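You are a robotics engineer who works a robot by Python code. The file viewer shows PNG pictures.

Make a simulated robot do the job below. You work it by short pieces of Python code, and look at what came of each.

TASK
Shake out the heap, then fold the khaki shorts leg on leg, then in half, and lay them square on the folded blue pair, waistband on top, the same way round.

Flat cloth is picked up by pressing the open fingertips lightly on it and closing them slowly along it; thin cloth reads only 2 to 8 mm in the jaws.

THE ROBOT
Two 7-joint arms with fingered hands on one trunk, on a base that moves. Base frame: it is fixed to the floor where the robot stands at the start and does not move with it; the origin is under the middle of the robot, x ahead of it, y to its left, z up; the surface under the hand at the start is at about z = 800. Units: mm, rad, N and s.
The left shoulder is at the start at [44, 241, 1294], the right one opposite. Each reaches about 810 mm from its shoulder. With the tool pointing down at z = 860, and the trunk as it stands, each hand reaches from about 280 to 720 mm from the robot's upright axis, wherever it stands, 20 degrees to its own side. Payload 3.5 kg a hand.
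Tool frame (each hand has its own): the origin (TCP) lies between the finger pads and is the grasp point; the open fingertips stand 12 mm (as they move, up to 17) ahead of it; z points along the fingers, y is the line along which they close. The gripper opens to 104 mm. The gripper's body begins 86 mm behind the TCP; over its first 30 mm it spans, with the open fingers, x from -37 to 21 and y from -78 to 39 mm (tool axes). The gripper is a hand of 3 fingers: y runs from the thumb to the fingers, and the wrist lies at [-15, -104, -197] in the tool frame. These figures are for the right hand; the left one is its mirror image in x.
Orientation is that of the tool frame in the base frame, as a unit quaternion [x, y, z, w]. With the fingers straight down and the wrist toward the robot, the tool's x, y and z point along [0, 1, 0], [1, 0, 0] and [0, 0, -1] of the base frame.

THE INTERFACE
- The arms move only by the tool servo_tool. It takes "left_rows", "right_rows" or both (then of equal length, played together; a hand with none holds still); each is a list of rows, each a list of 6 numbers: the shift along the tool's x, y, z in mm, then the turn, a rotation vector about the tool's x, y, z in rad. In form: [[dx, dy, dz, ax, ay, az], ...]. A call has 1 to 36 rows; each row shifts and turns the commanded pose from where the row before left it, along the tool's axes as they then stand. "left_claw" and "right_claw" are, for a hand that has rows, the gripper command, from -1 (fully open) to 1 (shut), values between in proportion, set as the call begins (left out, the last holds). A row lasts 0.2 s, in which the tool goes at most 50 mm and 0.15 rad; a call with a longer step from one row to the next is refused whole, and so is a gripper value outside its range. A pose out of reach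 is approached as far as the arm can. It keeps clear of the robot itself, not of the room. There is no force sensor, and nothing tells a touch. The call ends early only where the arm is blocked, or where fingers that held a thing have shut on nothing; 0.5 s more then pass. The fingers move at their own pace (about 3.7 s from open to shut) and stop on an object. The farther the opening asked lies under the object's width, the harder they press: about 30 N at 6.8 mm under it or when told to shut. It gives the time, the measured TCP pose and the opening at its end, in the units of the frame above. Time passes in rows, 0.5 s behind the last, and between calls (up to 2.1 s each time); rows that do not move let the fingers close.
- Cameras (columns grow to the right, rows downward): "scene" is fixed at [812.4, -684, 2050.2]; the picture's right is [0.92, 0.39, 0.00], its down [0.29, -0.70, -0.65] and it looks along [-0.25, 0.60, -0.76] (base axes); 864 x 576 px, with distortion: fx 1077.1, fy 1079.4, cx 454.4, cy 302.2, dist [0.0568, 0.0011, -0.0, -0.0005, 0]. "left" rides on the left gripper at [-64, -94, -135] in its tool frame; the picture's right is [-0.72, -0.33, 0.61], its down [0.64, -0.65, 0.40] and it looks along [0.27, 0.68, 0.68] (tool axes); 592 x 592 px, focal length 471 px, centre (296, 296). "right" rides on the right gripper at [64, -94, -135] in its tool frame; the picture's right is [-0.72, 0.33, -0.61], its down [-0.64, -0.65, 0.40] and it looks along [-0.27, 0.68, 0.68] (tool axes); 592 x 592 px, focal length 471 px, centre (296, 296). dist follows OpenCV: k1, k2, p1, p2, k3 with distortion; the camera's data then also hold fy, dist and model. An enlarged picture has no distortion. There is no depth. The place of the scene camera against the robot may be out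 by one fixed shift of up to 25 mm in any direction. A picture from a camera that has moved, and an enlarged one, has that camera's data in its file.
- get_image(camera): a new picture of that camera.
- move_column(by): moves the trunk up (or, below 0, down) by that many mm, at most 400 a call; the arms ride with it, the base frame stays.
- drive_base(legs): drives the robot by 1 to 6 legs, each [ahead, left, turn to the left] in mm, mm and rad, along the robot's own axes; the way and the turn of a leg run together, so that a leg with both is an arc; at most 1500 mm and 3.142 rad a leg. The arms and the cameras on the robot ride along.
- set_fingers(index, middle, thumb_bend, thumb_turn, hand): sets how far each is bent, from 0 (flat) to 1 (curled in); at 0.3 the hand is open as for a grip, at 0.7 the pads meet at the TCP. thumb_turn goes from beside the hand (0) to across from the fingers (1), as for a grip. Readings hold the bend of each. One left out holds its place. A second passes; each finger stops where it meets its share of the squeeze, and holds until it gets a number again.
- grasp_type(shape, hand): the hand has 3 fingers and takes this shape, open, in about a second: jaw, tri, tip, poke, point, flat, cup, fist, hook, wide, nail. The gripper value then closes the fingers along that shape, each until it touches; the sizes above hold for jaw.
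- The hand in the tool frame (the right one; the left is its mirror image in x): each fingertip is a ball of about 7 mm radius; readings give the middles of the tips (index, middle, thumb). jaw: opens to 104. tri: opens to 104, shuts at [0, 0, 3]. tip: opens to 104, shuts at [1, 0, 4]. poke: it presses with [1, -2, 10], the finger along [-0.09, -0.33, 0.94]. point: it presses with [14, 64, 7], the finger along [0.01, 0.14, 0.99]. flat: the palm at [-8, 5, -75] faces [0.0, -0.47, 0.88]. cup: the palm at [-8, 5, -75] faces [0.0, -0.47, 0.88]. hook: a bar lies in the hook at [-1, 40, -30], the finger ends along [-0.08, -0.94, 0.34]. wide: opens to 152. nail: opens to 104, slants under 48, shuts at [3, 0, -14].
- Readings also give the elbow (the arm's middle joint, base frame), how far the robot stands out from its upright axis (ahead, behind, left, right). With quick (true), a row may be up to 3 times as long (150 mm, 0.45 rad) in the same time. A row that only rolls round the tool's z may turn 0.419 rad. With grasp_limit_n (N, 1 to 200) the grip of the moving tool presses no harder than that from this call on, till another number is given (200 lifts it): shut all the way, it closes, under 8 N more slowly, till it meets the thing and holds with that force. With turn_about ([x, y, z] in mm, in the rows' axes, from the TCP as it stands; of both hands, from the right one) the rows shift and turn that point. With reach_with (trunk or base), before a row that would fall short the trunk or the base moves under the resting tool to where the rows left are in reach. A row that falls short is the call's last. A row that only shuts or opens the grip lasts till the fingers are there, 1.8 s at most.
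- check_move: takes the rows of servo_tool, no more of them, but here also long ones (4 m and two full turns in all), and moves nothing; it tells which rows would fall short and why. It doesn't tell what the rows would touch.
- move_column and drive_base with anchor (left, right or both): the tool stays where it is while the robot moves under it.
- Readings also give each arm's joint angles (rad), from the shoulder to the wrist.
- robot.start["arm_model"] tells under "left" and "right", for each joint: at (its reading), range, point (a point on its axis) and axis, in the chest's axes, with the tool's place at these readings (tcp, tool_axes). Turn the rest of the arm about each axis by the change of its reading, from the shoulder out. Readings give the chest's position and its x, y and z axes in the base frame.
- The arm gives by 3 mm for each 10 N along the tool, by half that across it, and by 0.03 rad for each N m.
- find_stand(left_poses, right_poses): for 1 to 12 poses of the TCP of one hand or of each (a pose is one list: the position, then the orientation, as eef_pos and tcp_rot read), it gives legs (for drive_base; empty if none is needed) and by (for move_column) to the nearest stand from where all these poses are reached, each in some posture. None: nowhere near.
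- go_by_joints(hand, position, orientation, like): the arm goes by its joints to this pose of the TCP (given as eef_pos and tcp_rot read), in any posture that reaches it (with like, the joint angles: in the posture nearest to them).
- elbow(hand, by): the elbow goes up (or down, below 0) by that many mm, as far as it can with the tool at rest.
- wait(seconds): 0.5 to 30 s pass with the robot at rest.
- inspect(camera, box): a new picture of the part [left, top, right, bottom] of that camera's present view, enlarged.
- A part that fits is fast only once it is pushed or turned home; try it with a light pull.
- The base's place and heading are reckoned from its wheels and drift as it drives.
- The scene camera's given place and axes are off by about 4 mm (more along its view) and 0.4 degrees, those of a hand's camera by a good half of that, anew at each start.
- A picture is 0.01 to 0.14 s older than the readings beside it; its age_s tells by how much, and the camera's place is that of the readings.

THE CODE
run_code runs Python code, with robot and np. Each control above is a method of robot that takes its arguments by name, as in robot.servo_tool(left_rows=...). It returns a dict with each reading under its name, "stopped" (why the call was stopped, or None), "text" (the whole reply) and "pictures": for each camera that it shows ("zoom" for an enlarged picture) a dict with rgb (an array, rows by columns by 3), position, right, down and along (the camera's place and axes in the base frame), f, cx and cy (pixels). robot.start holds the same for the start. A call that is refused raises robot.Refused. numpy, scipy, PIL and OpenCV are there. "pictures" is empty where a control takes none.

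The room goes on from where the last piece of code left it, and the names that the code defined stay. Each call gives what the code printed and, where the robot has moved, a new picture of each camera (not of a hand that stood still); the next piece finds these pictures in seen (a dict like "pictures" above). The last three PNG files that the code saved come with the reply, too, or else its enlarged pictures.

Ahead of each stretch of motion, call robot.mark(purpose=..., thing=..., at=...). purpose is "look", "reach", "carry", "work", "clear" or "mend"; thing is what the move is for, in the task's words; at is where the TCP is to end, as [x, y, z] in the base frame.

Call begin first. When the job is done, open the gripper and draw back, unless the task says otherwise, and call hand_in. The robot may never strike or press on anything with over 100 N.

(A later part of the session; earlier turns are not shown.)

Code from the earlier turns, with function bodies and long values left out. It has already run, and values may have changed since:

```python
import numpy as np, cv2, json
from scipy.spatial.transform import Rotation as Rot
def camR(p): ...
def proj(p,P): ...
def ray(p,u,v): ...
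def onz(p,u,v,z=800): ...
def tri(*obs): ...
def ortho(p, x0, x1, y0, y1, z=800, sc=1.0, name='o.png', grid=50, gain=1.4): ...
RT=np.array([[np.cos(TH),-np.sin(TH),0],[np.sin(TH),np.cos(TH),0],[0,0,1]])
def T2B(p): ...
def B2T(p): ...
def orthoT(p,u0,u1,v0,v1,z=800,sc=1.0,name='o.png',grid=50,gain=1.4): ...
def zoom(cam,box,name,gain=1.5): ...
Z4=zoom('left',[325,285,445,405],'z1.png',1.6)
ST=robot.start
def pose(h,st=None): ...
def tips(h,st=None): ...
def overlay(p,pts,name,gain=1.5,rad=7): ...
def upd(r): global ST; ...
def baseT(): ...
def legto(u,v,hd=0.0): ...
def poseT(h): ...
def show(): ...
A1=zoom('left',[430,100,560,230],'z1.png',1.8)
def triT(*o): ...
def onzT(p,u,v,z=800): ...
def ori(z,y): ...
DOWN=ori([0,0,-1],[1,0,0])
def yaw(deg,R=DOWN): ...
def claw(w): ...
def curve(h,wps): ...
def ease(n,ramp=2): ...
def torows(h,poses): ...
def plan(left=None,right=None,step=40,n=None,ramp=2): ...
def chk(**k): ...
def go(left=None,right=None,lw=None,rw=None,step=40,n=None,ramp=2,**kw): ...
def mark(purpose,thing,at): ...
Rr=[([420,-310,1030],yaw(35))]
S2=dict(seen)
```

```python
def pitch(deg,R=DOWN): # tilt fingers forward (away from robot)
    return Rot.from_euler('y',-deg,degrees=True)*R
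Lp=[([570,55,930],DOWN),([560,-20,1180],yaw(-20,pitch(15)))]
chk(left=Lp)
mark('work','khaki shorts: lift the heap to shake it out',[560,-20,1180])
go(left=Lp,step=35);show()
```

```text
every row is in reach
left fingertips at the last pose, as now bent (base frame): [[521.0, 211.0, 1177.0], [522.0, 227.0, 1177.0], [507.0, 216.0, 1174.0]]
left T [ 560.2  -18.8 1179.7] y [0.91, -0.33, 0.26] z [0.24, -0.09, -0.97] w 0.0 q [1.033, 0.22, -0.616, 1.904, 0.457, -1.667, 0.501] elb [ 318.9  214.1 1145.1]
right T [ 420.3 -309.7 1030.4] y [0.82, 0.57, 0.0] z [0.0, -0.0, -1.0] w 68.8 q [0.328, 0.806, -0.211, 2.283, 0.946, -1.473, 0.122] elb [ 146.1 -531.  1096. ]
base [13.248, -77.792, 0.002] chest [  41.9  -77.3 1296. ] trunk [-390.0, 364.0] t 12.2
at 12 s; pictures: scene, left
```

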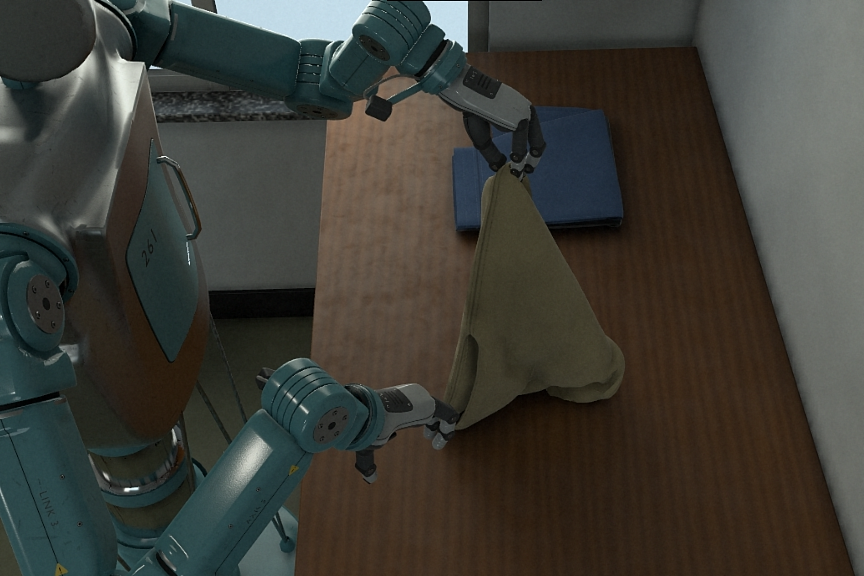

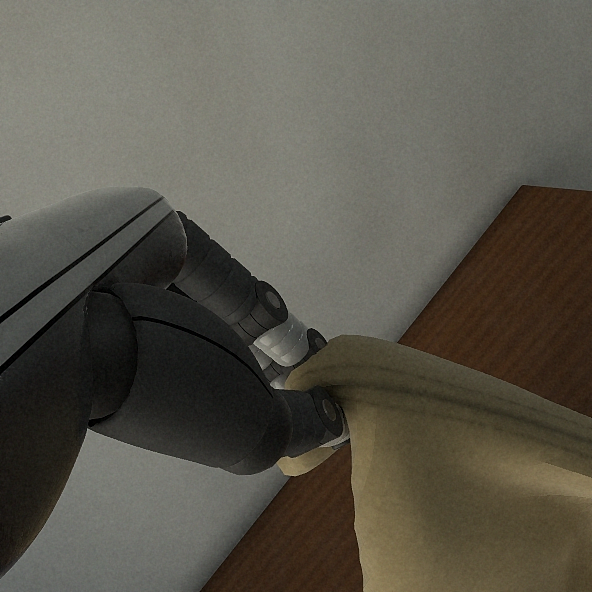

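```python
mark('work','khaki shorts: lift them clear of the table',[560,-20,1380])
r=upd(robot.move_column(by=200));show()
```

```text
left T [ 561.   -19.2 1379.8] y [0.91, -0.33, 0.26] z [0.25, -0.09, -0.96] w 0.0 q [0.962, 0.161, -0.555, 1.812, 0.412, -1.627, 0.398] elb [ 298.   197.4 1342. ]
right T [ 420.7 -309.6 1229.2] y [0.82, 0.57, 0.0] z [0.0, -0.0, -1.0] w 68.8 q [0.421, 0.932, -0.415, 2.197, 0.997, -1.325, 0.19] elb [ 142.8 -552.5 1333. ]
base [13.339, -77.834, 0.002] chest [  20.5  -77.6 1495.4] trunk [-590.0, 164.0] t 15.9
at 16 s; pictures: scene, right, left
```

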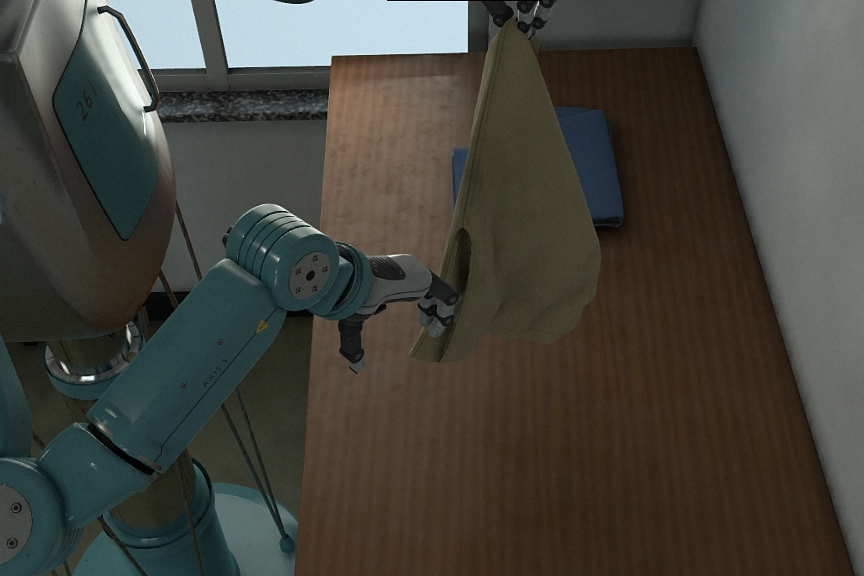

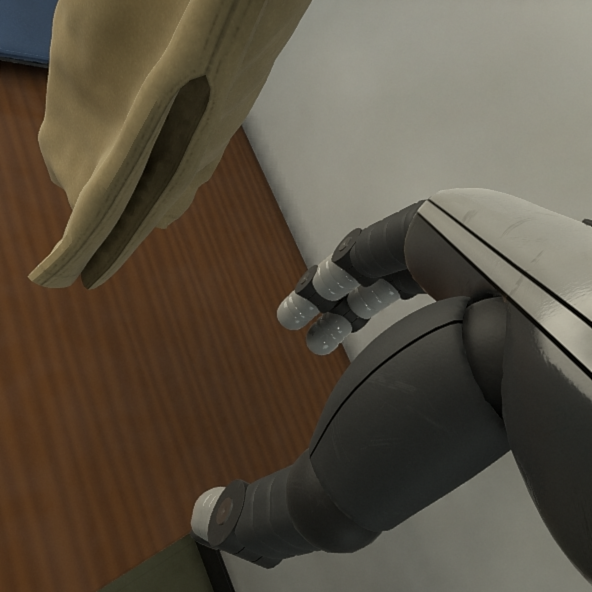

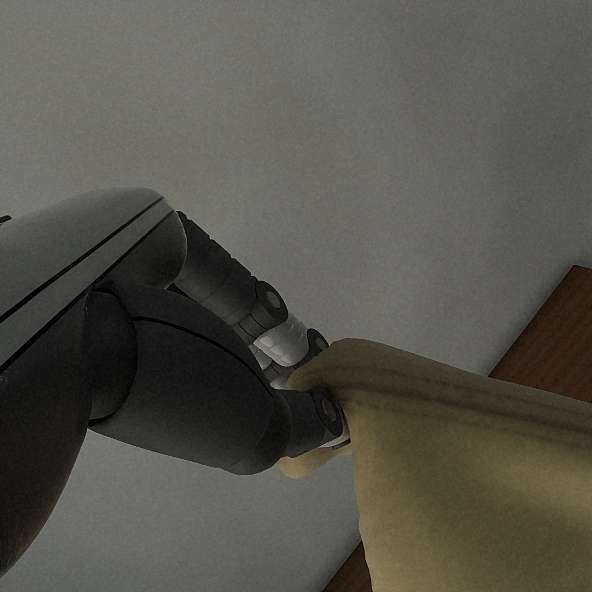

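```python
S3=dict(seen)
C1=zoom('scene',[380,0,640,380],'z1.png',1.8)
C2=zoom('scene',[440,0,600,110],'z2.png',1.8)
C3=zoom('right',[10,0,320,310],'z3.png',1.6)
print('crotch',triT((S3['scene'],463,229),(S3['right'],203,75)))
print('hem in A',triT((S3['scene'],410,356),(S3['right'],28,279)))
print('hem in B',triT((S3['scene'],440,362),(S3['right'],90,290)))
```

```text
crotch (array([ 491.7, -121.5, 1193.7]), [1.8, 1.8])
hem in A (array([ 424.6, -160.8, 1016.3]), [3.5, 3.5])
hem in B (array([ 460.3, -180.6, 1027.5]), [4.1, 4.1])
at 20 s; pictures: z1.png, z2.png, z3.png
```

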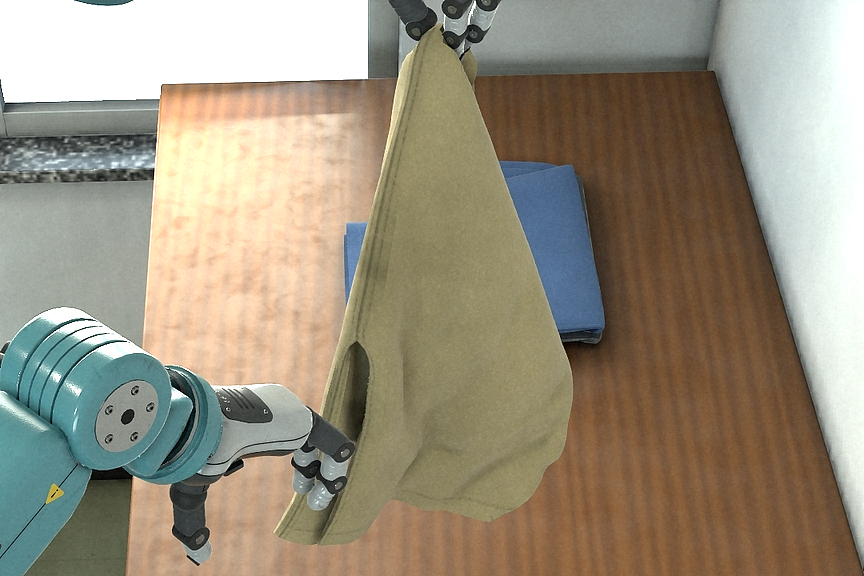

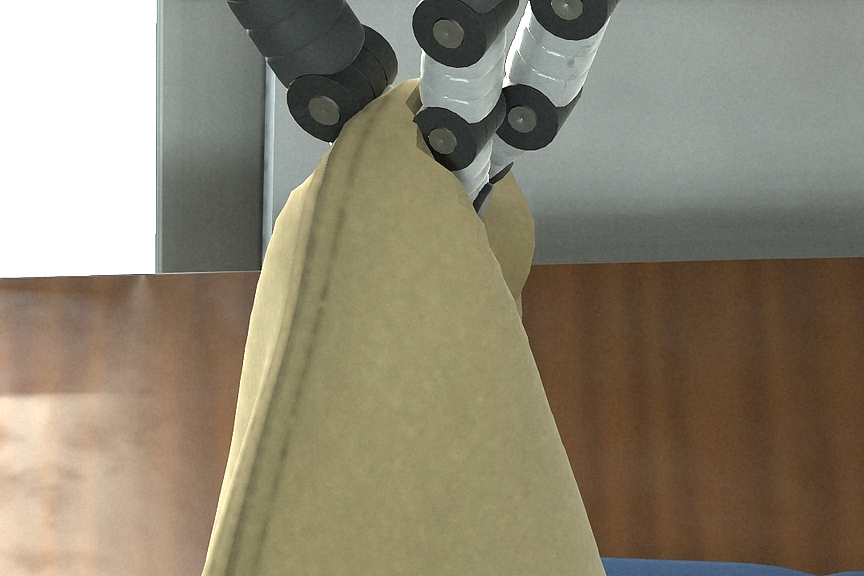

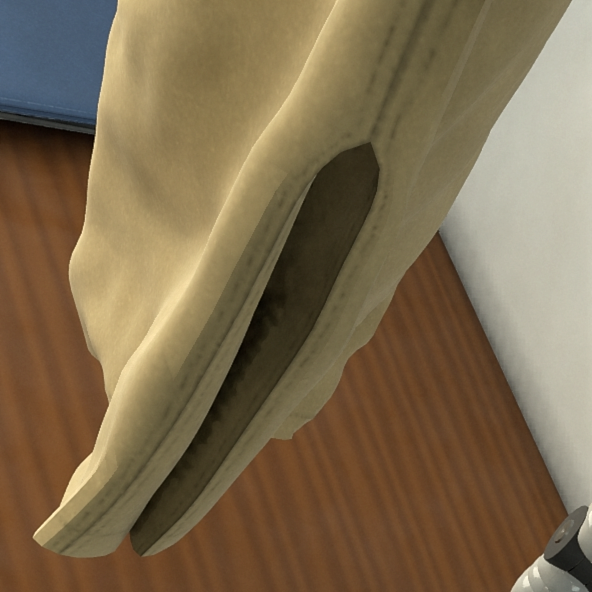

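```python
from scipy.optimize import least_squares
AM=robot.start['arm_model']
def fk(h,q,full=False):
    m=AM[h];R=np.eye(3);t=np.zeros(3);pts=[]
    for i in range(7):
        a=np.array(m['axis'][i]);a/=np.linalg.norm(a);p=np.array(m['point'][i]);pts.append(R@p+t)
        Ri=Rot.from_rotvec(a*(q[i]-m['at'][i])).as_matrix()
        t=R@(p-Ri@p)+t;R=R@Ri
    C=np.array(ST['chest axes']).T;c=np.array(ST['chest position'])
    P=B2T(c+C@(R@np.array(m['tcp'])+t));Q=Rot.from_matrix(RT.T@C@R@np.array(m['tool_axes']).T)
    return (P,Q,[B2T(c+C@x) for x in pts]) if full else (P,Q)
def ik(h,p,Q,q0=None,w=1.0):
    rg=np.array(AM[h]['range']);q0=np.array(ST[h+'_joint angles'] if q0 is None else q0,float)
    q0=np.clip(q0,rg[:,0]+.03,rg[:,1]-.03)
    def f(q):
        P,R=fk(h,q);return np.r_[P-p,(R.inv()*Q).as_rotvec()*300,w*(q-q0)]
    s=least_squares(f,q0,bounds=(rg[:,0]+.02,rg[:,1]-.02));return s.x,float(np.linalg.norm(s.fun[:6]))
print(fk('left',ST['left_joint angles'])[0],fk('right',ST['right_joint angles'])[0])
for tgt,pos in((-140,[520,-20,1380]),(-170,[480,0,1380]),(110,[600,30,1380]),(130,[560,60,1380])):
    wp=[(np.array([561,-19,1380])*(1-f)+f*np.array(pos),yaw(-20+(tgt+20)*f,pitch(15*(1-f)))) for f in(.33,.66,1)]
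    print(tgt);print(robot.check_move(**plan(left=wp))['text'].split('left fingertips')[0])
    q=None
    for p,Q in wp: q,e=ik('left',p,Q,q)
    print(np.round(q,2).tolist(),e)
```

```text
[ 561.2  -18.9 1380. ] [ 420.9 -309.9 1229.3]
-140
left hand would fall short: row 17 (row 17: joint 6 at its end (1 is at the shoulder); short by 1.0 mm and 0.07 rad; no clear posture reaches the last pose from here; it does with the base 100.0 mm ahead and 0.0 to the left; it does with the tool turned by [0.087, -0.244, 0.0] rad about the base axes; with reach_with the robot looks for a place from which the rows are in reach)

[1.73, -0.12, -1.6, 0.21, 2.25, -1.99, -1.94] 6.0568137909999855
-170
every row is in reach

[1.93, -0.09, -2.34, 0.58, 2.84, -1.99, -2.41] 2.1429389255318894
110
left hand would fall short: row 16, 17, 18, 19 (row 16: the arm is stretched; short by 3.0 mm and 0.122 rad; no clear posture reaches the last pose from here; it does with the base 200.0 mm ahead and 0.0 to the left; it does with the tool turned by [0.0, -0.524, 0.0] rad about the base axes; with reach_with the robot looks for a place from which the rows are in reach)

[1.75, -0.38, 2.38, 0.05, -2.84, -1.99, 2.1] 45.04267092932193
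130
left hand would fall short: row 18, 19, 20, 21 (row 18: joint 3, 6 at its end (1 is at the shoulder); short by 2.0 mm and 0.07 rad; no clear posture reaches the last pose from here; it does with the base 100.0 mm ahead and 0.0 to the left; it does with the tool turned by [-0.227, -0.471, 0.0] rad about the base axes; with reach_with the robot looks for a place from which the rows are in reach)

[1.94, -0.19, -2.55, 0.51, 2.36, -1.99, 2.66] 31.98176986062831
at 23 s; pictures: scene
```

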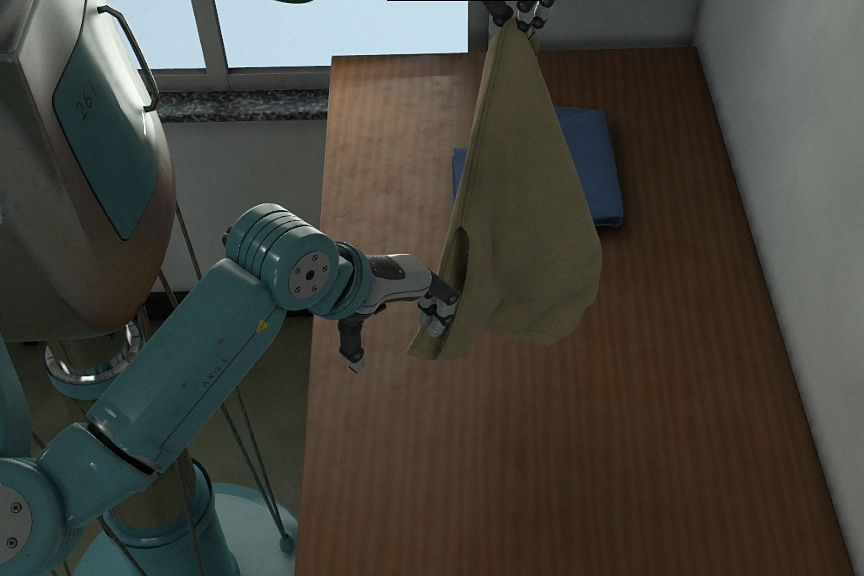

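```python
def lean(deg,R): return Rot.from_euler('y',-deg,degrees=True)*R
p0,R0=poseT('left')
wpL=[(p0*(1-f)+f*np.array([500,30,1380]),lean(15+5*f,yaw(-20-120*f))) for f in(.33,.66,1)]
Rpre=ori([0,1,-0.35],[1,0,0])
wpR=[([500,-270,1260],Rpre)]
q=None
for p,Q in wpL: q,e=ik('left',p,Q,q)
print(np.round(q,2).tolist(),e)
q,e=ik('right',*wpR[0]);print(np.round(q,2).tolist(),e)
_=chk(left=wpL,right=wpR)
```

```text
[1.34, 0.28, -0.76, 1.32, 1.51, -1.99, -1.53] 0.006244828484102127
[0.21, 0.52, 0.0, 1.71, 1.53, -1.0, 0.4] 0.004090227334130983
every row is in reach
left fingertips at the last pose, as now bent (base frame): [[434.0, 236.0, 1375.0], [448.0, 229.0, 1377.0], [446.0, 246.0, 1380.0]]
right fingertips at the last pose, as now bent (base frame): [[602.0, -13.0, 1265.0], [605.0, -18.0, 1249.0], [527.0, -51.0, 1260.0]]
at 26 s; pictures: scene
```

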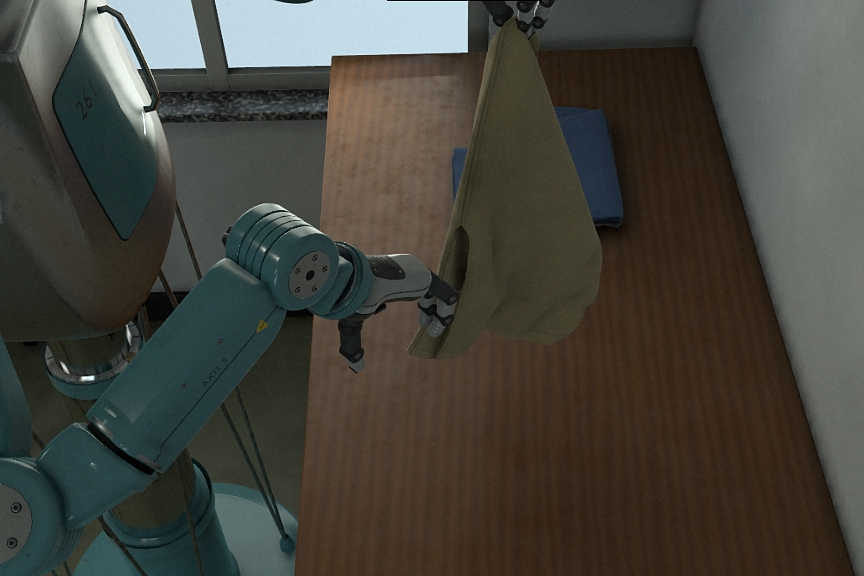

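```python
mark('reach','khaki shorts, end of the waistband',[500,-270,1260])
go(left=wpL,right=wpR,step=36);show()
S4=dict(left=robot.get_image(camera='left')['pictures']['left'])
D1=zoom('scene',[370,0,640,300],'z1.png',1.8)
```

```text
left T [ 499.4   30.4 1380.5] y [-0.72, -0.64, -0.26] z [0.34, 0.0, -0.94] w 0.0 q [1.471, 0.384, -1.025, 1.311, 1.728, -1.815, -1.534] elb [ 326.6  254.7 1480. ]
right T [ 499.1 -270.  1260.3] y [1.0, 0.01, -0.0] z [-0.01, 0.94, -0.33] w 68.8 q [0.218, 0.597, -0.073, 1.707, 1.604, -0.927, 0.394] elb [ 121.9 -485.6 1257. ]
base [13.248, -77.792, 0.002] chest [  20.   -77.4 1495.7] trunk [-590.0, 164.0] t 30.2
at 31 s; pictures: scene, right, left, z1.png
```

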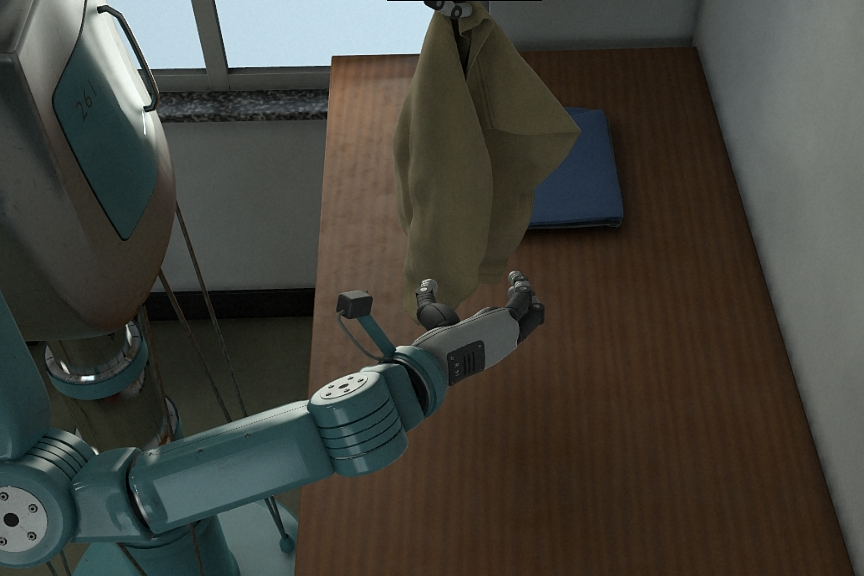

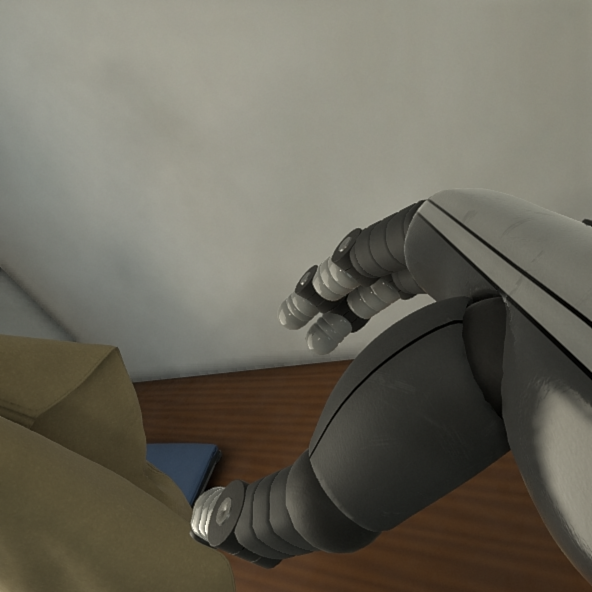

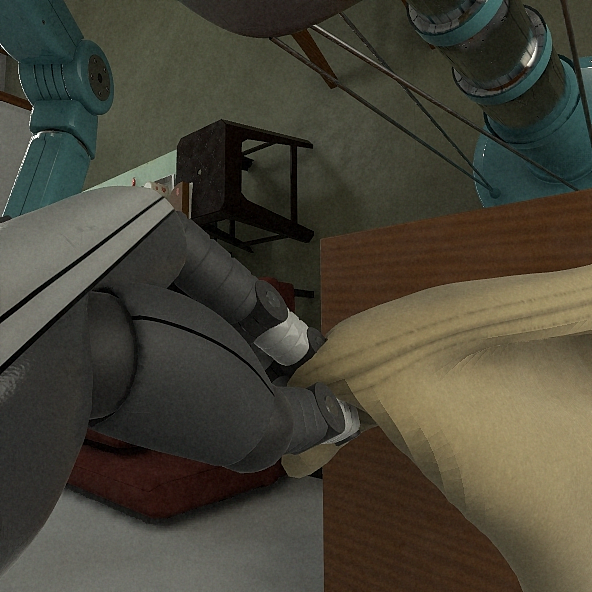

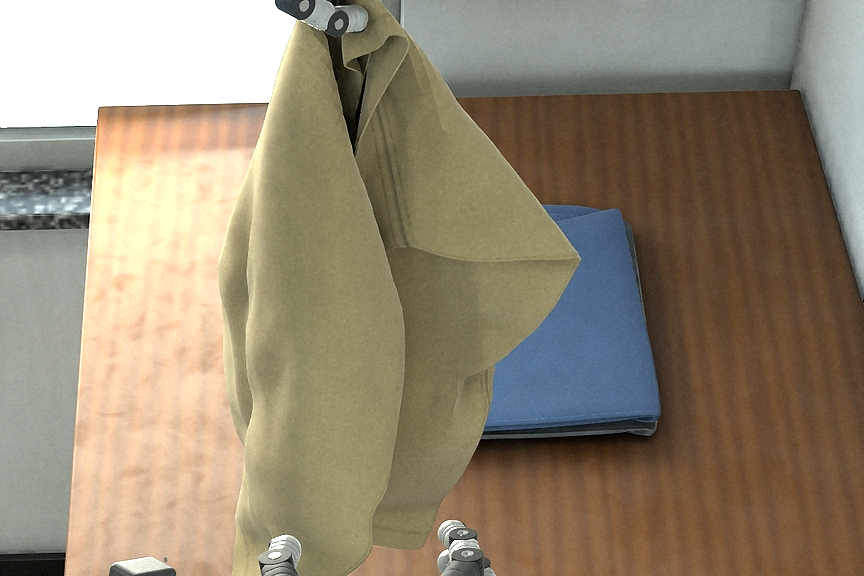

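```python
S4=dict(seen)
D2=zoom('scene',[420,0,600,150],'z1.png',2.2)
D3=zoom('right',[0,310,240,550],'z2.png',2.0)
D4=zoom('left',[260,250,592,582],'z3.png',1.3)
print('apex',triT((S4['scene'],581,131),(S4['right'],117,346)))
print('wb seam',triT((S4['scene'],497,131),(S4['right'],33,420)))
```

```text
apex (array([ 644. ,   57.3, 1180.4]), [0.4, 0.4])
wb seam (array([ 535.5,   36.7, 1203.8]), [3.9, 3.9])
at 33 s; pictures: z1.png, z2.png, z3.png
```

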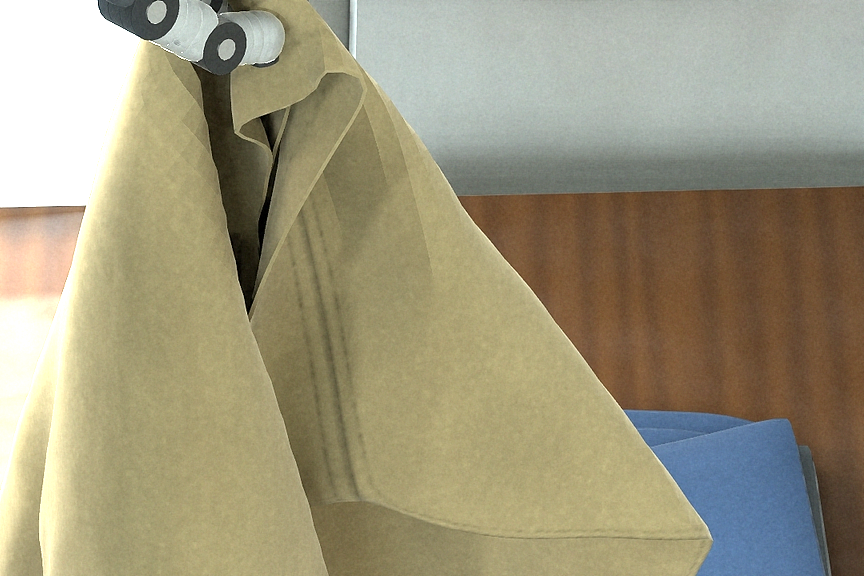

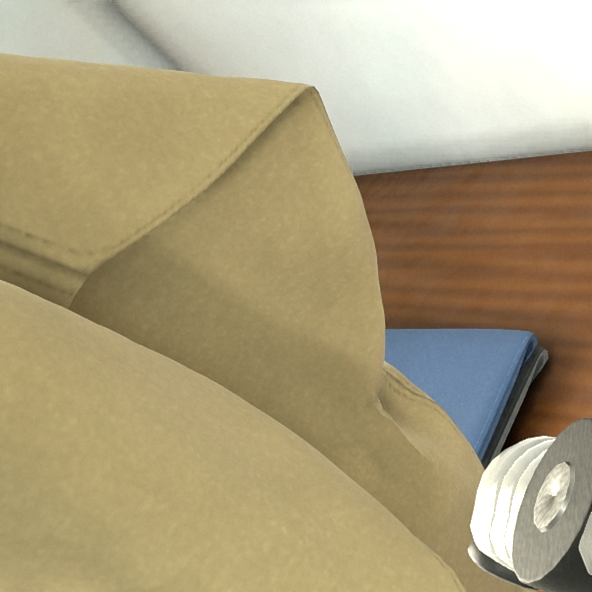

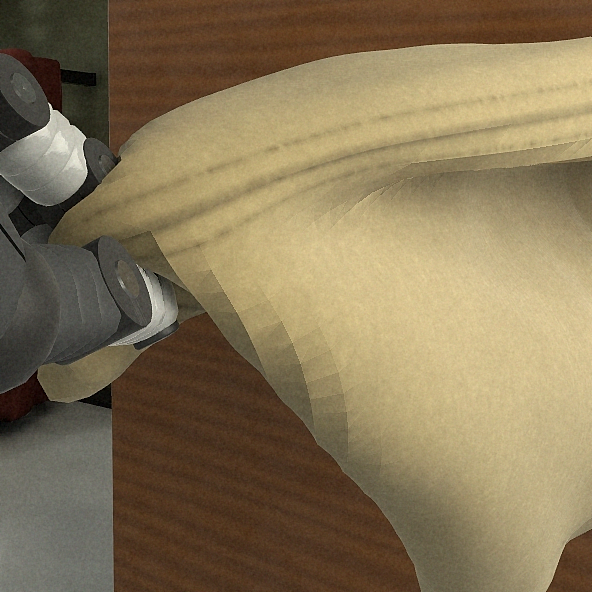

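```python
def match(pa,uvs,pb,poly):
    poly=np.array(poly,float);pts=np.concatenate([np.linspace(poly[i],poly[i+1],40) for i in range(len(poly)-1)])
    for uv in uvs:
        best=min((triT((pa,*uv),(pb,*q))[1][0],i) for i,q in enumerate(pts))
        print(uv,pts[best[1]],triT((pa,*uv),(pb,*pts[best[1]])))
print('W',triT((D2,358,501),(D3,82,283)),'apex',triT((D2,711,540),(D3,315,88)))
match(D2,[(420,517),(490,533),(600,537)],D3,[(70,308),(90,272),(150,228),(220,175),(310,92)])
print('near flank')
match(S4['right'],[(10,420),(100,465),(200,535),(233,572)],S4['scene'],[(465,75),(470,95),(480,130),(492,165),(490,230),(478,280),(455,310)])
az=np.radians(110);hz=np.array([np.cos(az),np.sin(az),0]);up=np.array([0,0,1.])
def Rj(el): e=np.radians(el);return ori(hz*np.cos(e)+up*np.sin(e),hz*np.sin(e)-up*np.cos(e))
wp=[([575,-170,1185],Rj(20)),([565,-50,1160],Rj(45))]
q=None
for p,Q in wp+[([532,37,1220],Rj(45))]:
    q,e=ik('right',np.array(p),Q,q);print(np.round(q,2).tolist(),e)
print(robot.check_move(**plan(right=wp+[([532,37,1220],Rj(45))]))['text'])
```

```text
W (array([ 530.5,   37.3, 1202.1]), [1.2, 1.2]) apex (array([ 643.9,   41.5, 1178.3]), [0.2, 0.2])
(420, 517) [140.8 234.8] (array([ 550.3,   29.1, 1201. ]), [0.1, 0.1])
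(490, 533) [194.9 194. ] (array([ 572. ,   26.4, 1196.2]), [0.0, 0.0])
(600, 537) [259.2 138.8] (array([ 607.6,   34.3, 1186.8]), [0.0, 0.0])
near flank
(10, 420) [478.7 125.5] (array([ 515.3,   15.8, 1227.8]), [0.0, 0.0])
(100, 465) [491.6 178.3] (array([ 533.4,   22. , 1137.7]), [0.3, 0.3])
(200, 535) [481.4 265.9] (array([ 517.9,  -53.5, 1061.4]), [0.3, 0.3])
(233, 572) [465.  296.9] (array([ 495.4, -104.6, 1062. ]), [0.0, 0.0])
[1.06, 0.16, -0.57, 0.2, 1.74, -1.7, 1.12] 63.246751398940056
[0.89, -0.02, -0.51, 0.2, 2.01, -1.62, 1.11] 102.89642049375715
[0.94, -0.16, -0.66, 0.2, 2.16, -1.53, 1.15] 65.09732701517754
right hand would fall short: row 10, 11, 12, 13, 14, 15, 16, 17, 18 (row 10: the arm is stretched; short by 11.0 mm and 0.122 rad; the last pose is in reach with the trunk moved by -200.0 mm; with reach_with the robot looks for a place from which the rows are in reach)
right fingertips at the last pose, as now bent (base frame): [[449.0, 284.0, 1193.0], [437.0, 272.0, 1193.0], [487.0, 237.0, 1252.0]]
at 33 s; pictures: scene
```

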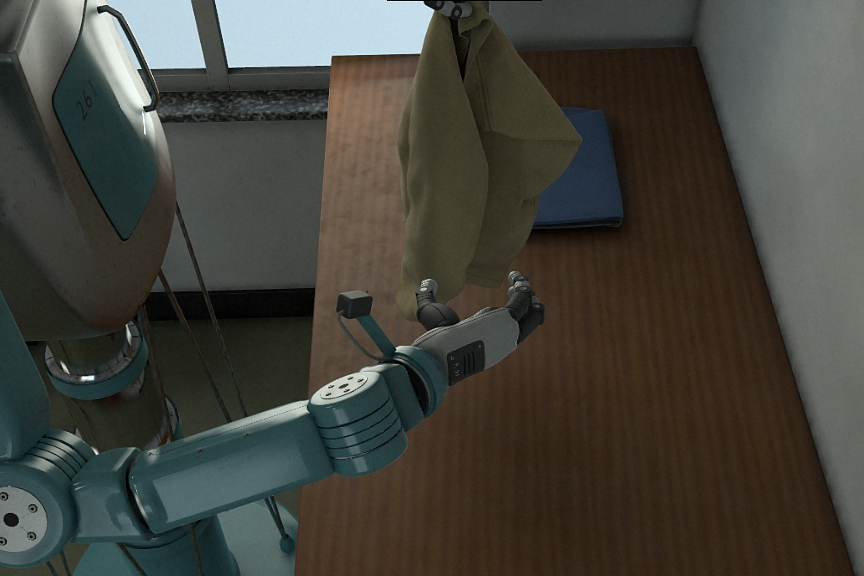

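```python
def margin(h,q):
    rg=np.array(AM[h]['range']);return float(np.min(np.minimum(q-rg[:,0],rg[:,1]-q)))
pL,RL=poseT('left');off=np.array([530,37,1218])-pL
print(ST['chest axes'])
for pos in ([500,30,1450],[460,-20,1450],[440,-60,1400],[440,-60,1450],[480,-80,1450],[420,-40,1480]):
  for ln in (20,35):
    pos=np.array(pos,float);QL=lean(ln,yaw(-140))
    ql,el=ik('left',pos,QL)
    g=pos+off;qr,er=ik('right',g,Rj(45));qr2,er2=ik('right',g+[33,-87,-60],Rj(45))
    print(pos,ln,'L',np.round(ql,2).tolist(),round(el,1),'R',np.round(qr,2).tolist(),round(er,1),round(er2,1))
```

```text
[[0.9061, 0.4231, -0.0066], [-0.4231, 0.9061, -0.0001], [0.0059, 0.0029, 1.0]]
[ 500.   30. 1450.] 20 L [1.62, 0.33, -0.99, 1.19, 1.78, -1.92, -1.52] 0.0 R [1.02, -0.21, -0.29, 0.2, 1.82, -1.61, 1.25] 38.3 73.0
[ 500.   30. 1450.] 35 L [1.57, 0.44, -0.97, 1.52, 1.65, -1.77, -1.47] 0.0 R [1.02, -0.21, -0.29, 0.2, 1.82, -1.61, 1.25] 38.3 73.0
[ 460.  -20. 1450.] 20 L [1.6, 0.28, -0.99, 1.36, 1.81, -1.85, -1.32] 0.0 R [0.99, -0.15, -0.15, 0.2, 1.69, -1.76, 1.21] 2.2 43.4
[ 460.  -20. 1450.] 35 L [1.57, 0.37, -0.98, 1.65, 1.64, -1.75, -1.27] 0.0 R [0.99, -0.15, -0.15, 0.2, 1.69, -1.76, 1.21] 2.2 43.4
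[ 440.  -60. 1400.] 20 L [1.5, 0.24, -1.04, 1.49, 1.74, -1.75, -1.23] 0.0 R [0.9, -0.08, -0.17, 0.2, 1.69, -1.82, 1.11] 4.8 53.5
[ 440.  -60. 1400.] 35 L [1.47, 0.31, -1.04, 1.75, 1.54, -1.67, -1.16] 0.0 R [0.9, -0.08, -0.17, 0.2, 1.69, -1.82, 1.11] 4.8 53.5
[ 440.  -60. 1450.] 20 L [1.6, 0.2, -1.01, 1.4, 1.8, -1.81, -1.22] 0.0 R [0.74, 0.01, -0.34, 0.73, 1.93, -1.72, 1.45] 0.0 30.3
[ 440.  -60. 1450.] 35 L [1.58, 0.27, -1.01, 1.67, 1.62, -1.73, -1.16] 0.0 R [0.74, 0.01, -0.34, 0.73, 1.93, -1.72, 1.45] 0.0 30.3
[ 480.  -80. 1450.] 20 L [1.65, 0.08, -1.03, 1.11, 1.74, -1.82, -1.38] 0.0 R [1.0, -0.04, -0.17, 0.2, 1.73, -1.85, 1.22] 10.9 59.3
[ 480.  -80. 1450.] 35 L [1.62, 0.18, -1.04, 1.44, 1.58, -1.7, -1.3] 0.0 R [1.0, -0.04, -0.17, 0.2, 1.73, -1.85, 1.22] 10.9 59.3
[ 420.  -40. 1480.] 20 L [1.65, 0.26, -0.97, 1.47, 1.88, -1.85, -1.15] 0.0 R [0.65, 0.07, -0.45, 1.03, 2.03, -1.57, 1.6] 0.0 2.7
[ 420.  -40. 1480.] 35 L [1.64, 0.32, -0.96, 1.73, 1.71, -1.77, -1.11] 0.0 R [0.65, 0.07, -0.45, 1.03, 2.03, -1.57, 1.6] 0.0 2.7
at 33 s; pictures: none, as the robot has not moved
```

```python
import contextlib
@contextlib.contextmanager
def chest(z,du=0,dv=0):
    global ST
    old=ST;f=(1495.7-z)/200;t=0.0066+0.06*f;b=baseT()
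    C=RT@Rot.from_euler('y',t).as_matrix()
    ST={**ST,'chest position':T2B([b[0]+6.8+21.6*f+du,b[1]+dv,z]),'chest axes':C.T}
    try: yield
    finally: ST=old
for z in (1400,1350,1300):
  with chest(z):
    ql,el=ik('left',pL,RL);print(z,'L',np.round(ql,2).tolist(),round(el,1))
    for a in (110,100,90):
        az=np.radians(a);hz=np.array([np.cos(az),np.sin(az),0])
        for el_ in (45,35):
            g=np.array([533,35,1218.]);qr,er=ik('right',g,Rj(el_));qr2,er2=ik('right',g-hz*70-up*45,Rj(el_))
            print('   ',a,el_,'R',np.round(qr,2).tolist(),round(er,1),np.round(qr2,2).tolist(),round(er2,1))
```

```text
1400 L [1.69, 0.33, -0.96, 1.19, 1.82, -1.96, -1.47] 0.0
    110 45 R [1.08, -0.22, -0.22, 0.2, 1.76, -1.64, 1.28] 24.3 [1.04, -0.09, -0.32, 0.2, 1.87, -1.7, 1.23] 47.4
    110 35 R [1.14, -0.21, -0.24, 0.2, 1.64, -1.62, 1.32] 13.4 [1.09, -0.09, -0.32, 0.2, 1.72, -1.68, 1.25] 35.3
    100 45 R [0.95, -0.21, -0.21, 0.42, 1.77, -1.5, 1.34] 0.1 [1.0, -0.11, -0.14, 0.2, 1.75, -1.63, 1.17] 12.2
    100 35 R [0.89, -0.12, -0.36, 0.72, 1.73, -1.41, 1.56] 0.0 [0.98, -0.07, -0.23, 0.37, 1.68, -1.58, 1.31] 0.1
    90 45 R [0.7, -0.12, -0.36, 0.9, 1.85, -1.22, 1.52] 0.0 [0.67, -0.02, -0.29, 0.81, 1.9, -1.37, 1.4] 0.0
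    90 35 R [0.71, -0.05, -0.44, 1.07, 1.72, -1.17, 1.73] 0.0 [0.66, 0.07, -0.39, 1.01, 1.81, -1.28, 1.59] 0.0
1350 L [1.86, 0.3, -1.04, 1.07, 1.92, -1.99, -1.49] 0.0
    110 45 R [1.17, -0.24, -0.15, 0.2, 1.72, -1.67, 1.35] 5.6 [1.12, -0.11, -0.22, 0.2, 1.8, -1.74, 1.3] 26.3
    110 35 R [1.13, -0.19, -0.28, 0.43, 1.69, -1.63, 1.51] 0.0 [1.18, -0.1, -0.24, 0.2, 1.67, -1.72, 1.32] 16.3
    100 45 R [0.87, -0.13, -0.36, 0.82, 1.87, -1.39, 1.6] 0.0 [0.89, -0.06, -0.26, 0.61, 1.87, -1.57, 1.45] 0.0
    100 35 R [0.89, -0.07, -0.44, 0.95, 1.78, -1.36, 1.76] 0.0 [0.88, 0.02, -0.36, 0.81, 1.81, -1.5, 1.6] 0.0
    90 45 R [0.71, -0.06, -0.43, 1.13, 1.86, -1.13, 1.71] 0.0 [0.65, 0.06, -0.38, 1.09, 1.95, -1.26, 1.6] 0.0
    90 35 R [0.75, -0.01, -0.48, 1.24, 1.7, -1.13, 1.92] 0.0 [0.68, 0.13, -0.44, 1.22, 1.83, -1.22, 1.78] 0.0
1300 L [2.09, 0.26, -1.26, 0.88, 2.12, -1.99, -1.57] 0.0
    110 45 R [1.07, -0.18, -0.3, 0.62, 1.87, -1.59, 1.63] 0.0 [1.21, -0.13, -0.14, 0.2, 1.74, -1.78, 1.37] 7.7
    110 35 R [1.1, -0.13, -0.38, 0.73, 1.8, -1.57, 1.75] 0.0 [1.25, -0.1, -0.2, 0.26, 1.66, -1.76, 1.43] 0.2
    100 45 R [0.89, -0.08, -0.42, 1.02, 1.92, -1.31, 1.78] 0.0 [0.86, 0.02, -0.36, 0.91, 1.97, -1.46, 1.66] 0.0
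    100 35 R [0.94, -0.03, -0.47, 1.1, 1.8, -1.31, 1.93] 0.0 [0.9, 0.08, -0.42, 1.02, 1.88, -1.44, 1.78] 0.0
    90 45 R [0.76, -0.02, -0.48, 1.28, 1.84, -1.06, 1.89] 0.0 [0.69, 0.12, -0.43, 1.28, 1.97, -1.17, 1.77] 0.0
    90 35 R [0.81, 0.02, -0.49, 1.36, 1.67, -1.12, 2.09] 0.0 [0.73, 0.18, -0.47, 1.37, 1.83, -1.17, 1.95] 0.0
at 33 s; pictures: none, as the robot has not moved
```

```python
az=np.radians(100);hz=np.array([np.cos(az),np.sin(az),0])
mark('reach','khaki shorts, end of the waistband',[580,-55,1170])
upd(robot.move_column(by=-130,anchor='left'));show()
wp=[([555,-165,1150],Rj(15)),([580,-55,1170],Rj(40))]
t=robot.check_move(**plan(right=wp))['text'];print(t)
if t.startswith('every'):
    go(right=wp,rw=52);show()
```

```text
left T [ 499.2   30.2 1381.4] y [-0.72, -0.65, -0.26] z [0.34, 0.0, -0.94] w 0.0 q [1.782, 0.276, -0.967, 1.072, 1.84, -2.011, -1.492] elb [ 337.9  224.1 1433. ]
right T [ 499.4 -269.6 1131.2] y [1.0, 0.01, -0.0] z [-0.01, 0.94, -0.33] w 68.8 q [0.209, 0.606, -0.054, 1.752, 1.6, -0.923, 0.414] elb [ 123.8 -488.7 1124. ]
base [13.248, -77.792, 0.002] chest [  30.5  -77.4 1365.2] trunk [-460.0, 294.0] t 35.2
right hand would fall short: row 16, 17, 18 (row 16: the arm is stretched; short by 9.0 mm and 0.035 rad; the last pose is in reach with the trunk moved by -150.0 mm; with reach_with the robot looks for a place from which the rows are in reach)
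right fingertips at the last pose, as now bent (base frame): [[538.0, 221.0, 1140.0], [524.0, 211.0, 1140.0], [564.0, 172.0, 1203.0]]
at 36 s; pictures: scene, right
```

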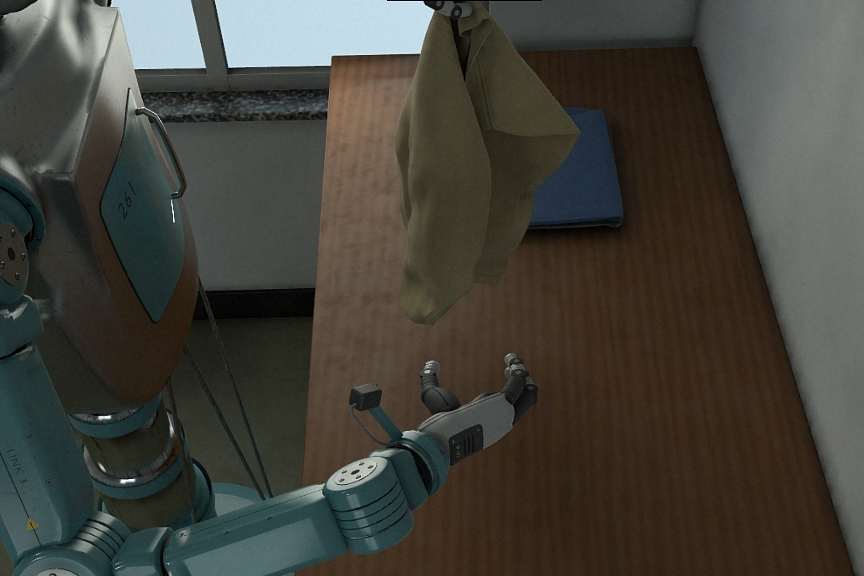

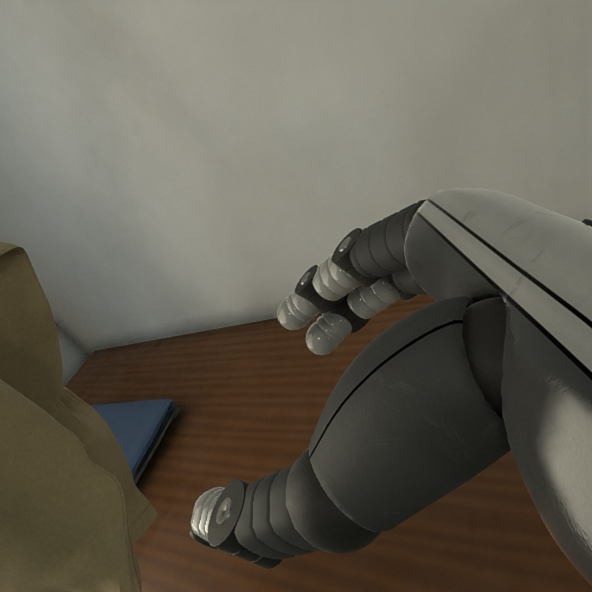

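```python
az=np.radians(92);hz=np.array([np.cos(az),np.sin(az),0])
wp=[([545,-165,1150],Rj(15)),([572,-50,1175],Rj(38))]
t=robot.check_move(**plan(right=wp+[([568,30,1205],Rj(40)),([542,35,1220],Rj(40))]))['text'];print(t)
if t.startswith('every'):
    go(right=wp,rw=52);show()
```

```text
every row is in reach
right fingertips at the last pose, as now bent (base frame): [[469.0, 288.0, 1190.0], [454.0, 280.0, 1190.0], [489.0, 236.0, 1254.0]]
left T [ 499.3   30.  1380.9] y [-0.72, -0.65, -0.26] z [0.34, 0.0, -0.94] w 0.0 q [1.782, 0.276, -0.967, 1.073, 1.84, -2.009, -1.492] elb [ 337.9  224.1 1432. ]
right T [ 571.9  -49.8 1174.7] y [-0.02, 0.61, -0.79] z [-0.03, 0.79, 0.61] w 51.1 q [0.864, 0.042, -0.36, 0.723, 1.885, -1.396, 1.508] elb [ 292.  -319.6 1180. ]
base [13.248, -77.792, 0.002] chest [  30.6  -77.5 1365.2] trunk [-460.0, 294.0] t 40.7
at 41 s; pictures: scene, right
```

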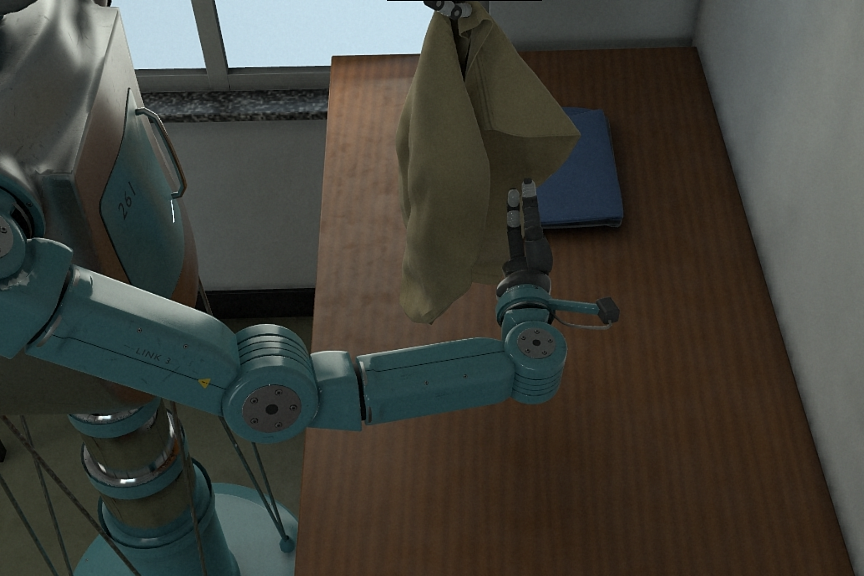

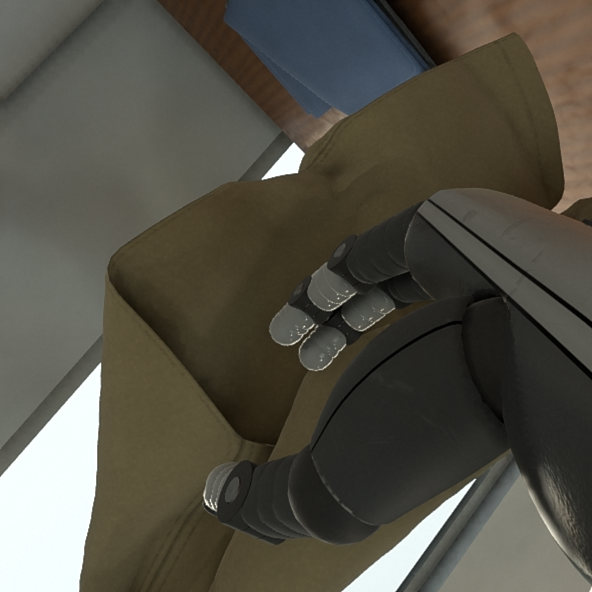

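```python
S5=dict(seen)
E1=zoom('scene',[450,70,600,170],'z1.png',2.2)
E2=zoom('right',[90,250,330,490],'z2.png',2.2)
```

```text
at 41 s; pictures: z1.png, z2.png
```

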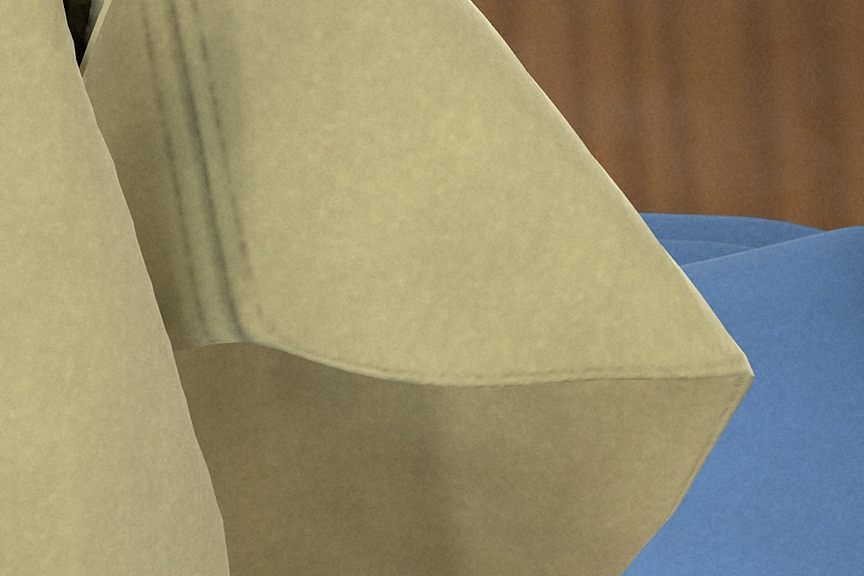

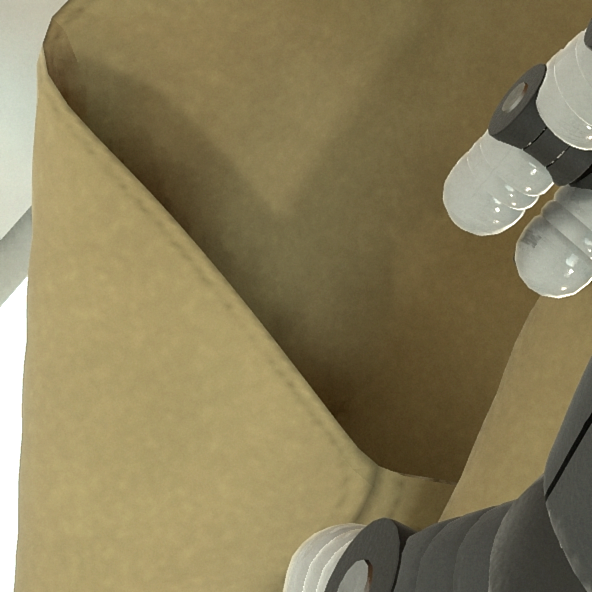

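```python
print('W',triT((E1,248,342),(E2,379,466)),'apex',triT((E1,753,376),(E2,46,45)))
match(E1,[(180,350),(207,346),(300,353),(380,377),(470,386)],E2,[(455,485),(405,475),(379,466),(340,425),(220,275),(75,110)])
match(S5['right'],[(280,440),(295,400),(307,372)],E1,[(100,120),(140,250),(175,350),(210,470),(230,576)])
```

```text
W (array([ 534.3,   29.3, 1210.3]), [1.0, 1.0]) apex (array([ 644. ,   43.8, 1185. ]), [1.9, 1.9])
(180, 350) [442.2 482.4] (array([ 519.5,   31.8, 1205.8]), [0.0, 0.0])
(207, 346) [420.4 478.1] (array([ 525. ,   30.6, 1207.7]), [0.1, 0.1])
(300, 353) [357.  442.9] (array([ 544. ,   26.2, 1208.9]), [0.0, 0.0])
(380, 377) [312.3 390.4] (array([ 560.6,   22.6, 1205.1]), [0.1, 0.1])
(470, 386) [256.9 321.2] (array([ 579.3,   23.7, 1201. ]), [0.2, 0.2])
(280, 440) [192.9 411.5] (array([ 521.9,   21.1, 1198.3]), [0.0, 0.0])
(295, 400) [207.3 460.8] (array([ 525.8,   29.6, 1177.2]), [0.0, 0.0])
(307, 372) [215.6 499.9] (array([ 528.2,   35.4, 1160.9]), [0.0, 0.0])
at 41 s; pictures: none, as the robot has not moved
```

```python
mark('reach','khaki shorts, end of the waistband',[542,29,1229])
go(right=[([566,12,1198],Rj(42)),([556,28,1220],Rj(45)),([542,29,1229],Rj(45))],step=20)
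F0=zoom('right',[150,250,400,500],'z1.png',2.2)
show()
```

```text
left T [ 499.4   30.2 1380.8] y [-0.72, -0.65, -0.26] z [0.34, 0.0, -0.94] w 0.0 q [1.778, 0.278, -0.967, 1.075, 1.838, -2.007, -1.492] elb [ 337.9  224.1 1432. ]
right T [ 542.5   28.4 1228.4] y [-0.03, 0.71, -0.7] z [-0.02, 0.7, 0.71] w 51.1 q [0.833, 0.03, -0.646, 0.965, 2.166, -1.098, 1.571] elb [ 283.6 -309.1 1171. ]
base [13.248, -77.792, 0.002] chest [  30.4  -77.4 1366.1] trunk [-460.0, 294.0] t 42.6
at 43 s; pictures: scene, right, z1.png
```

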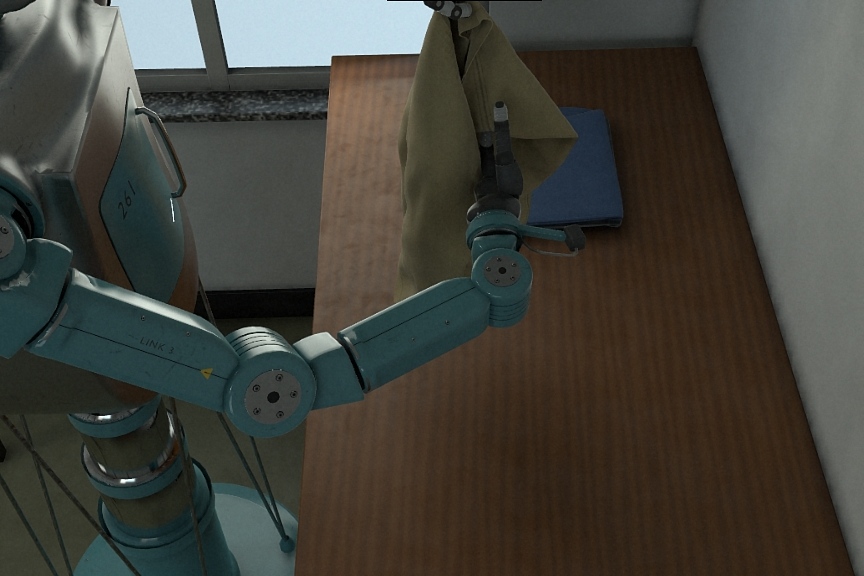

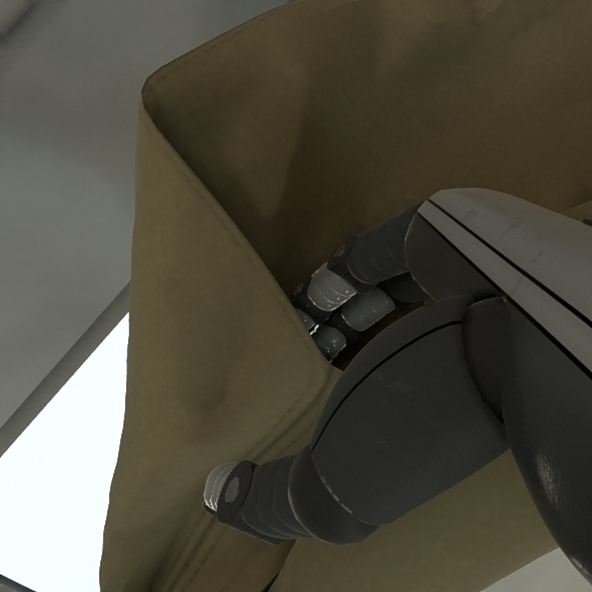

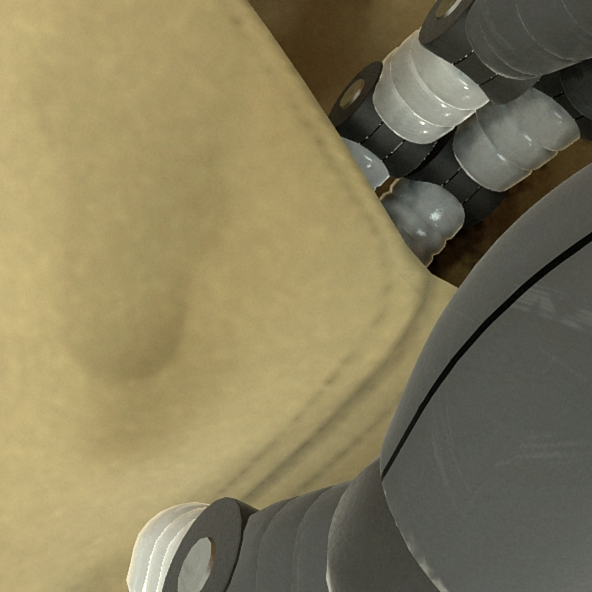

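```python
go(right=[([531,31,1232],Rj(45))],n=2)
r=upd(robot.servo_tool(right_rows=[[0]*6]*2,right_claw=1));show();print(ST['right_fingertips'])
```

```text
left T [ 499.4   30.1 1380.9] y [-0.72, -0.65, -0.26] z [0.34, 0.0, -0.94] w 0.0 q [1.778, 0.278, -0.967, 1.075, 1.838, -2.007, -1.491] elb [ 337.9  224.1 1432. ]
right T [ 531.    30.3 1232.2] y [-0.02, 0.71, -0.7] z [-0.03, 0.7, 0.71] w 0.0 q [0.798, 0.052, -0.654, 1.058, 2.149, -1.061, 1.606] elb [ 276.6 -314.7 1163. ]
base [13.248, -77.792, 0.002] chest [  30.4  -77.4 1366.1] trunk [-460.0, 294.0] t 48.0
[[6.4, 4.1, 5.6], [-11.0, 3.2, 5.1], [0.9, -7.5, 4.2]]
at 48 s; pictures: scene, right
```

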